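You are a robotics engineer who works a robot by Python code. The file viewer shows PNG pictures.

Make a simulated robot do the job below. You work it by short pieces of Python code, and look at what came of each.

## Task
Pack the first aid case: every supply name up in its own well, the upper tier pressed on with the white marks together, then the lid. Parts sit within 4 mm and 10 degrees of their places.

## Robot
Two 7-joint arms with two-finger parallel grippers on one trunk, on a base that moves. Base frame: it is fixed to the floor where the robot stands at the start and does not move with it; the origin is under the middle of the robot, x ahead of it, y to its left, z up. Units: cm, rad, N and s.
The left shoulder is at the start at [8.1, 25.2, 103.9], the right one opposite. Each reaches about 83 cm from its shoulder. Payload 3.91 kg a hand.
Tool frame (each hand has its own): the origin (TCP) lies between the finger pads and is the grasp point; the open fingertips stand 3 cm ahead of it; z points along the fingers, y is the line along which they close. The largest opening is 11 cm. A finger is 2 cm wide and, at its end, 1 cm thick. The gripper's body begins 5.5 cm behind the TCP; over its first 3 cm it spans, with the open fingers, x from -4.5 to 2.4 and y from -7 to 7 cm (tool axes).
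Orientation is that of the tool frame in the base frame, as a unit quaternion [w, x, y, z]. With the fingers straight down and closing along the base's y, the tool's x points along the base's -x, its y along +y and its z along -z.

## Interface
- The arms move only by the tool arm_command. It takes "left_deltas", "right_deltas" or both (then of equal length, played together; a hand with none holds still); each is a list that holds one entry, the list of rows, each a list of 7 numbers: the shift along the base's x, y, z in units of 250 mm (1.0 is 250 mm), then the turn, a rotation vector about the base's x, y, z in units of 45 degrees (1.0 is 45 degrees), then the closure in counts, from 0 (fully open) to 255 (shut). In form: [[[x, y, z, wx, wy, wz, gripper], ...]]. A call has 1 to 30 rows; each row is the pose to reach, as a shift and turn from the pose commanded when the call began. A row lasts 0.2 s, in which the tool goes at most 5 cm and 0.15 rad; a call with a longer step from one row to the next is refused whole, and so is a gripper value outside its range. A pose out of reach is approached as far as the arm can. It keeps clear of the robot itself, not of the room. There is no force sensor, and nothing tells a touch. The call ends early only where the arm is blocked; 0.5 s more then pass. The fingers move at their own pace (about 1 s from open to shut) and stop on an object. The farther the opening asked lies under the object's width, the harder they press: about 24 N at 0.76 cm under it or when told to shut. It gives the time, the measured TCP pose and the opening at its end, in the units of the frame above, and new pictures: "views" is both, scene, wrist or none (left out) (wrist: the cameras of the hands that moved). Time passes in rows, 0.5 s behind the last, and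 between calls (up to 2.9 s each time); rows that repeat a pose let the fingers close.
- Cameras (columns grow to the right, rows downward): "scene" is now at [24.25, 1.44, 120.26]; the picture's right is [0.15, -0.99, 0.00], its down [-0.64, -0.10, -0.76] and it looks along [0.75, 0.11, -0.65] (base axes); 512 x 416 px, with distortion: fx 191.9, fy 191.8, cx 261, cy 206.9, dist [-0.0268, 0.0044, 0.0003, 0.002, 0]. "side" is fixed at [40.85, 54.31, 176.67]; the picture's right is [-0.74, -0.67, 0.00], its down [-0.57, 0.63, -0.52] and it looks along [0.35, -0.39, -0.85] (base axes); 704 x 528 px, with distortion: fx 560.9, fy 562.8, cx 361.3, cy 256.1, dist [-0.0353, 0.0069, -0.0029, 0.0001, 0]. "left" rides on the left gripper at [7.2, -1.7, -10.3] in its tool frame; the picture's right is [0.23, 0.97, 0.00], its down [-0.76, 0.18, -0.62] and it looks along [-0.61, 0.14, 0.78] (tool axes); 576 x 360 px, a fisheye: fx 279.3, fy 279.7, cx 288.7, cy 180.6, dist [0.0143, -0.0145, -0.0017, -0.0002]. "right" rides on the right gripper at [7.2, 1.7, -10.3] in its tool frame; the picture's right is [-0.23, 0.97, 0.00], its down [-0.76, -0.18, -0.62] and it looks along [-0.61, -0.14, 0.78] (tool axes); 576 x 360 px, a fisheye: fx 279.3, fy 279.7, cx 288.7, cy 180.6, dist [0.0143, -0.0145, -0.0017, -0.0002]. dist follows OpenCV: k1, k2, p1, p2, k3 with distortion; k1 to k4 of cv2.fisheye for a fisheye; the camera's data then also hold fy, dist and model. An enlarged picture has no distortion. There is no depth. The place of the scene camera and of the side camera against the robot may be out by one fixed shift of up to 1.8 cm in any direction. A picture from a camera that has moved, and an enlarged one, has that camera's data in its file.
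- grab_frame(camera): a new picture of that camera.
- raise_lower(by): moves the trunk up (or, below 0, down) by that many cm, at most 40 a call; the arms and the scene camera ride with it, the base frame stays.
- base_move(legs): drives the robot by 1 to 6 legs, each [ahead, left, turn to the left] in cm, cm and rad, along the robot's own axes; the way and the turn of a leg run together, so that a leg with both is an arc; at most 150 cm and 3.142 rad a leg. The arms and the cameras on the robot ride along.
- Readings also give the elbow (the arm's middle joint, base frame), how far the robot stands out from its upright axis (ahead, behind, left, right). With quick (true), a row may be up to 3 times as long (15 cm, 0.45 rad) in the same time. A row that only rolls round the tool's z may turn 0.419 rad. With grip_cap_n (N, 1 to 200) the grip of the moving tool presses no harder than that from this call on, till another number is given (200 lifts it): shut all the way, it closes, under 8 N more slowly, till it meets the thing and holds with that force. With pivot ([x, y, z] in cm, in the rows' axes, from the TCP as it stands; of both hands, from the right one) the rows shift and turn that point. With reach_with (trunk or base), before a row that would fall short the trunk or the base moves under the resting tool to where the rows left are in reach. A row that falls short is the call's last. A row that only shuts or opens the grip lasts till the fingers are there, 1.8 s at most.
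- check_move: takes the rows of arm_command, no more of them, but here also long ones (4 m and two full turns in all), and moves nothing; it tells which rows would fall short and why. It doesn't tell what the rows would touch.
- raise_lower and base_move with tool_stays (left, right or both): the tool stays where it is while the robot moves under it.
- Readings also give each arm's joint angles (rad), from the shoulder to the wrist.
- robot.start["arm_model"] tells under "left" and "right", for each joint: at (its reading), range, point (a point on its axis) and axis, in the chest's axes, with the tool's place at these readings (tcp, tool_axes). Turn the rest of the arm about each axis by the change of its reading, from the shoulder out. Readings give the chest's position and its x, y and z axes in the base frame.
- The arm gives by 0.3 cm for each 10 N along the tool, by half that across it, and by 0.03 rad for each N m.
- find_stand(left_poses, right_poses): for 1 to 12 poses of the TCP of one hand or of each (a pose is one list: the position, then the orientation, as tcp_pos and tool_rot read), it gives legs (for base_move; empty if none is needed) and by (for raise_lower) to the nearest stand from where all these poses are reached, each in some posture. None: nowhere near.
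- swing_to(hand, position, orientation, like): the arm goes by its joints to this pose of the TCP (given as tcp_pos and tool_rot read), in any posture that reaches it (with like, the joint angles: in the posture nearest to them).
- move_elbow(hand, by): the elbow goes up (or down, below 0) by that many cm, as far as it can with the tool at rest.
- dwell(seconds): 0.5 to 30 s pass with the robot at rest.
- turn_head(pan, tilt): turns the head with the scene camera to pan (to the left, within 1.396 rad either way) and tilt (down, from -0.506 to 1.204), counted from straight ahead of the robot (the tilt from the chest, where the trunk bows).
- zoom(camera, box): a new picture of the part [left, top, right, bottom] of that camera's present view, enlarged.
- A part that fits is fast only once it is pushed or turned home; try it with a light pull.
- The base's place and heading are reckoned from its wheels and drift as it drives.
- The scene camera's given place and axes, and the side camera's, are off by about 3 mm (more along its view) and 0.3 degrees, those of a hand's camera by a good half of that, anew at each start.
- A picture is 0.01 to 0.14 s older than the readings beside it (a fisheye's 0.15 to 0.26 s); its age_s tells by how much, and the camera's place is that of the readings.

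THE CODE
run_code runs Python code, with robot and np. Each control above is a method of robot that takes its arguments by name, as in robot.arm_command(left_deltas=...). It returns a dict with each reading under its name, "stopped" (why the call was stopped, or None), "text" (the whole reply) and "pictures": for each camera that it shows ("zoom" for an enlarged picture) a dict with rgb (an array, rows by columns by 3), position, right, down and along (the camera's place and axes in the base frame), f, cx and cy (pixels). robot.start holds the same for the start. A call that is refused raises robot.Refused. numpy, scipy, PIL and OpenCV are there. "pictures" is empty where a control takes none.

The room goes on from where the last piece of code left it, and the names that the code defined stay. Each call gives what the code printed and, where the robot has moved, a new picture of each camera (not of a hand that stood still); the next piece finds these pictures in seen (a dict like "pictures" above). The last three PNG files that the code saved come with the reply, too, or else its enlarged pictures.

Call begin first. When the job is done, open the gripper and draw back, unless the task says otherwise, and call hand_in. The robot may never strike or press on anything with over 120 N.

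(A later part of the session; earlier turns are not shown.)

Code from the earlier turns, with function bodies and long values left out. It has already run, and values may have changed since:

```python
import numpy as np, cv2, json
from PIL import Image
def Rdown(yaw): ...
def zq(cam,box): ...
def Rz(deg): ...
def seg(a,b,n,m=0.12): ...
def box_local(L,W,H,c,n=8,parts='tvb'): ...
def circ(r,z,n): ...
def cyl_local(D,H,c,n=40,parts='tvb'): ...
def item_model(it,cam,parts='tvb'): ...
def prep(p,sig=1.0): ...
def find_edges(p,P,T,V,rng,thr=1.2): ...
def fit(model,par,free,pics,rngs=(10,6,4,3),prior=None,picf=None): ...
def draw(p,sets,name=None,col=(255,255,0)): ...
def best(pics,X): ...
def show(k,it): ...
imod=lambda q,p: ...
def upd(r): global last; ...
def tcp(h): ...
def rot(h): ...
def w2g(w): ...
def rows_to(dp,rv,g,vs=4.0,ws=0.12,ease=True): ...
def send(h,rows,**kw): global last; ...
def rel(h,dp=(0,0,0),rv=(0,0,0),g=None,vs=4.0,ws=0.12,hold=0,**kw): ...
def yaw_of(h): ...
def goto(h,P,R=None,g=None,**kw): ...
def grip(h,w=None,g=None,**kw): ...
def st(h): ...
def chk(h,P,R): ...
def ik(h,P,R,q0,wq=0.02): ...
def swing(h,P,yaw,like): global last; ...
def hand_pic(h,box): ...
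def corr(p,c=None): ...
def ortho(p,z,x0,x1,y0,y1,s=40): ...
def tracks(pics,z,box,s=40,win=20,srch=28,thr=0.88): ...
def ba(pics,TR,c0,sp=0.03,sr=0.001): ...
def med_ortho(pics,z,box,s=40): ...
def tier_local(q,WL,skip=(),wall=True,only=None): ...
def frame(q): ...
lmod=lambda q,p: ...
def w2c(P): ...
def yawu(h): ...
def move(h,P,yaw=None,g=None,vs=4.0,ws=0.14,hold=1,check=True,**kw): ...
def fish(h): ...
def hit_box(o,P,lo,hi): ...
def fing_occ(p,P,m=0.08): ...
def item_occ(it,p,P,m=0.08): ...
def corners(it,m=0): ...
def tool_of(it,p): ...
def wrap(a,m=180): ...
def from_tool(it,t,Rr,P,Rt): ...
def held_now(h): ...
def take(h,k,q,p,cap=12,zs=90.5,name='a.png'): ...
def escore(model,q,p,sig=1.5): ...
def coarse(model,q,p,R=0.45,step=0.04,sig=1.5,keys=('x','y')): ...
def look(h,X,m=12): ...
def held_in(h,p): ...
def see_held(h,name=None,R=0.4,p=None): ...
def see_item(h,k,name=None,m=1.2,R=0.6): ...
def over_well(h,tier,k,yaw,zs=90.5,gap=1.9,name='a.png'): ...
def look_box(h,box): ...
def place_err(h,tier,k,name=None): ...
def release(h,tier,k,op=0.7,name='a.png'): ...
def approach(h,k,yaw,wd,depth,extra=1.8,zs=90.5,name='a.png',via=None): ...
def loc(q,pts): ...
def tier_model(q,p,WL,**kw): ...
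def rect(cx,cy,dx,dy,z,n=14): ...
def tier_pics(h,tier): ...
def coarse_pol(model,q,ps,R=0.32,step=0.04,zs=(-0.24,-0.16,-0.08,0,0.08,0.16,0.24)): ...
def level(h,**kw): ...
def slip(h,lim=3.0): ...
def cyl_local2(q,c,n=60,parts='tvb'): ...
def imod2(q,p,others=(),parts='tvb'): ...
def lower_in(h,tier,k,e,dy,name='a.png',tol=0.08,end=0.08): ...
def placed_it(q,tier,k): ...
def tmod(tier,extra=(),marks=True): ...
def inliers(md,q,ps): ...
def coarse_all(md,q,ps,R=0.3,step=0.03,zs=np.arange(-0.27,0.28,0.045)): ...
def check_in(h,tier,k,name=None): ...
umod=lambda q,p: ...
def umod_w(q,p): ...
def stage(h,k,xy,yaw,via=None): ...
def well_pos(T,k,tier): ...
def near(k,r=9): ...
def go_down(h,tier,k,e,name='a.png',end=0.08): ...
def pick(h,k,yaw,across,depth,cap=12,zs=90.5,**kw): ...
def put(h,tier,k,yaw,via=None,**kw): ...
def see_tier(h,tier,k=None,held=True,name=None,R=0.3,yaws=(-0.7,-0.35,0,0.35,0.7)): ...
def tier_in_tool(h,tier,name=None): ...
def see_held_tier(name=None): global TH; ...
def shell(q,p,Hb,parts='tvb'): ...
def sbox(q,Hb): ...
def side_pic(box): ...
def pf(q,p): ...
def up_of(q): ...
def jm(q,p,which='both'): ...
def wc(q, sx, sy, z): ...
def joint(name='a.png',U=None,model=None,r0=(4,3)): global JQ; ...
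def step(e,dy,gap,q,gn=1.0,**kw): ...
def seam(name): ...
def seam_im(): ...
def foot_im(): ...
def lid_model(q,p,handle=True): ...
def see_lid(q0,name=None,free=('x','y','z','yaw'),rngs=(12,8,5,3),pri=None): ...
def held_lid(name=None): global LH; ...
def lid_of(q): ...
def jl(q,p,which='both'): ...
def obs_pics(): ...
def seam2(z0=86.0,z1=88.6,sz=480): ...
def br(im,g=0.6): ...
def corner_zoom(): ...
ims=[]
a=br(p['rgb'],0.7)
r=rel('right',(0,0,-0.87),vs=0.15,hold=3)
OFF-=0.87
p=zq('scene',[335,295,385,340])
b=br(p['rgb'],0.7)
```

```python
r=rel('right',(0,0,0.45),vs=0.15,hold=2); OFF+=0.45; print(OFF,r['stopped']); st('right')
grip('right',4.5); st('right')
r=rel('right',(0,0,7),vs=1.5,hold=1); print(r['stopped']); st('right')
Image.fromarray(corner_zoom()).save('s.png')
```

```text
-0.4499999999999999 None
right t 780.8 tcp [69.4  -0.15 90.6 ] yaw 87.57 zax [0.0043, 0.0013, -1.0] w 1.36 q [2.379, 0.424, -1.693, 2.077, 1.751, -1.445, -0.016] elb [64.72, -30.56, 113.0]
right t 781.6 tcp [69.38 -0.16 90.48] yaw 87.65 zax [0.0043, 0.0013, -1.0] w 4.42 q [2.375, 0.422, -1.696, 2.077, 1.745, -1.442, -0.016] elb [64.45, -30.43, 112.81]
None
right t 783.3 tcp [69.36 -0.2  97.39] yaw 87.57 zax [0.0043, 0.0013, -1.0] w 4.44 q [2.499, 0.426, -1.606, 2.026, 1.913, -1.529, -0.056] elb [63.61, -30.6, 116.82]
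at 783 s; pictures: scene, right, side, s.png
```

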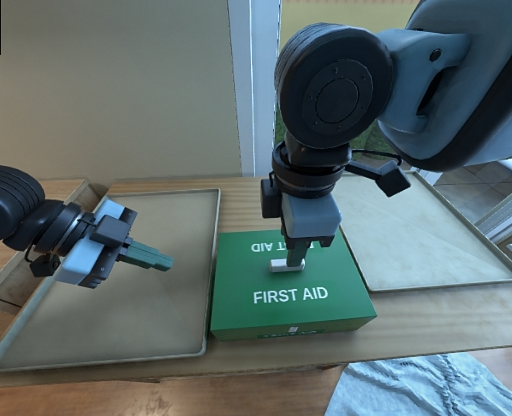

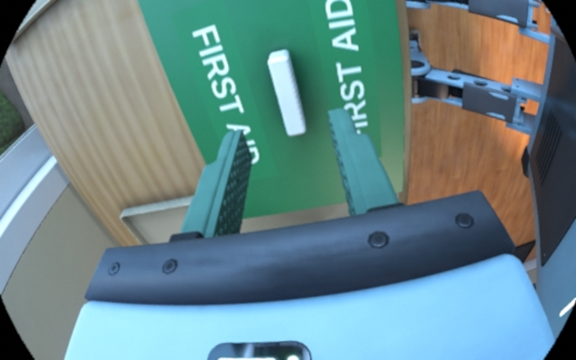

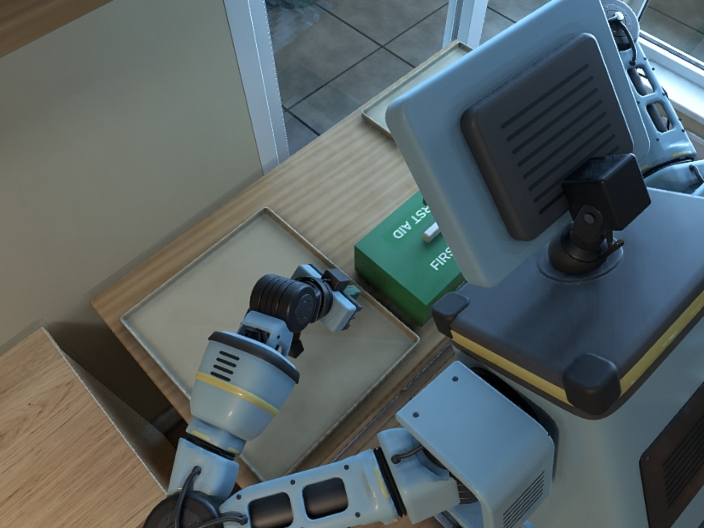

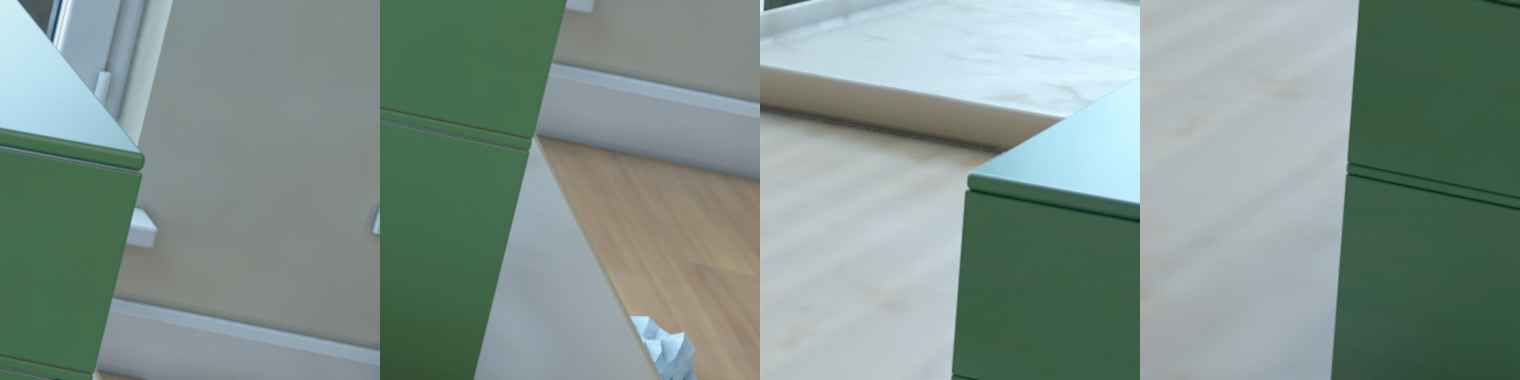

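```python
r=move('right',[70,-32,100],60,g=0); st('right')
r=goto('left',(74,32,96),Rdown(-92)); st('left')
r=move('left',[74,40,99],-40,g=0); st('left')
p=zq('scene',[195,215,395,355]); Image.fromarray(br(p['rgb'],0.8)).save('t.png')
p=zq('scene',[265,312,325,345]); Image.fromarray(br(p['rgb'],0.7)).save('u.png')
```

```text
right t 785.4 tcp [ 69.79 -32.03 100.2 ] yaw 60.10 zax [0.0007, 0.0027, -1.0] w 10.99 q [2.534, 1.23, -1.62, 1.977, 1.826, -1.815, -0.391] elb [44.72, -47.81, 111.17]
left t 787.0 tcp [73.88 32.23 96.15] yaw -91.94 zax [-0.0028, 0.0, -1.0] w 0.01 q [2.119, 1.079, -1.246, 2.211, 1.758, -1.826, -0.335] elb [62.52, 60.01, 107.21]
left t 788.8 tcp [74.09 39.68 98.84] yaw -40.24 zax [-0.0005, 0.0044, -1.0] w 10.98 q [2.149, 1.271, -1.196, 2.161, 1.798, -1.894, 0.344] elb [56.92, 63.3, 107.45]
at 789 s; pictures: scene, right, left, side, t.png, u.png
```

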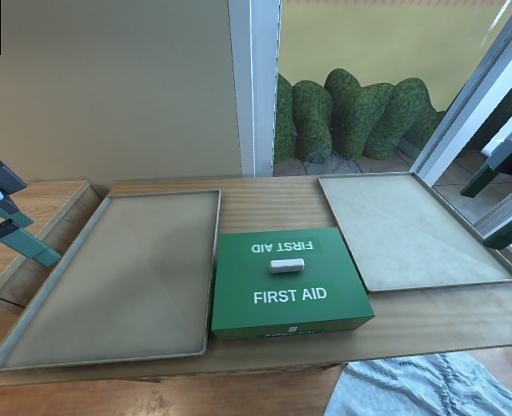

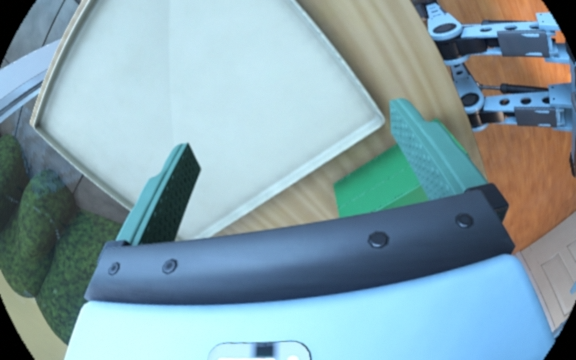

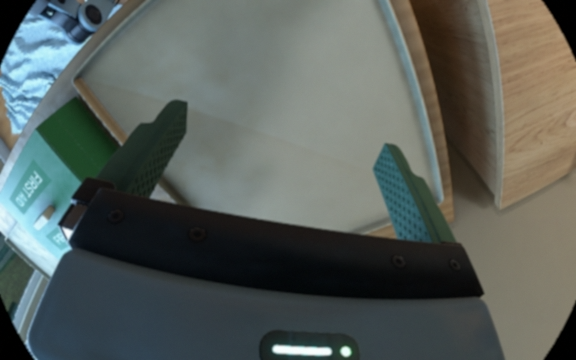

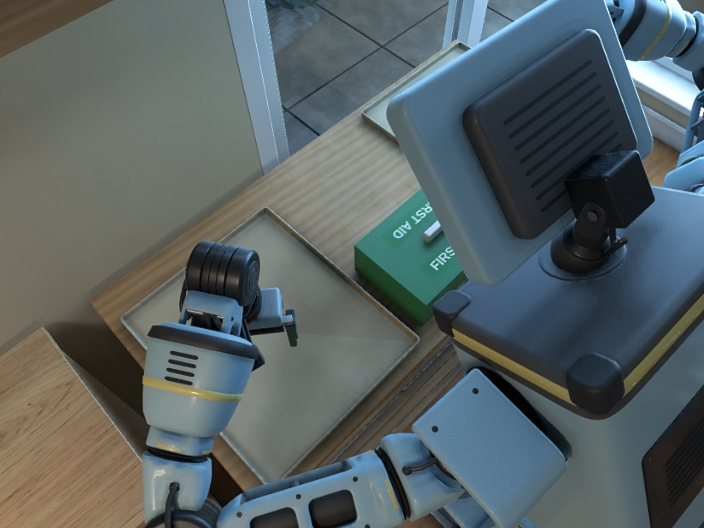

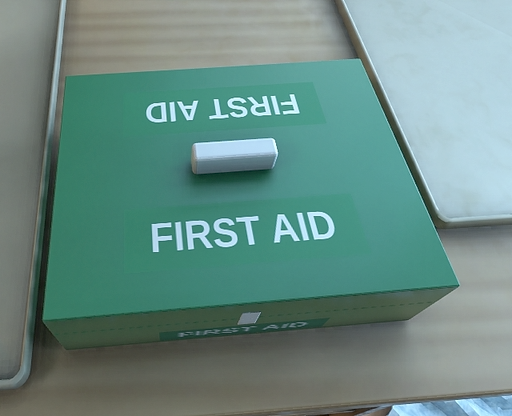

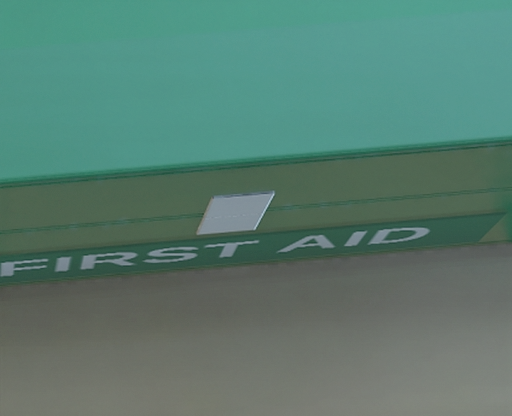

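Request:
hand_in()

```text
Handed in.
```

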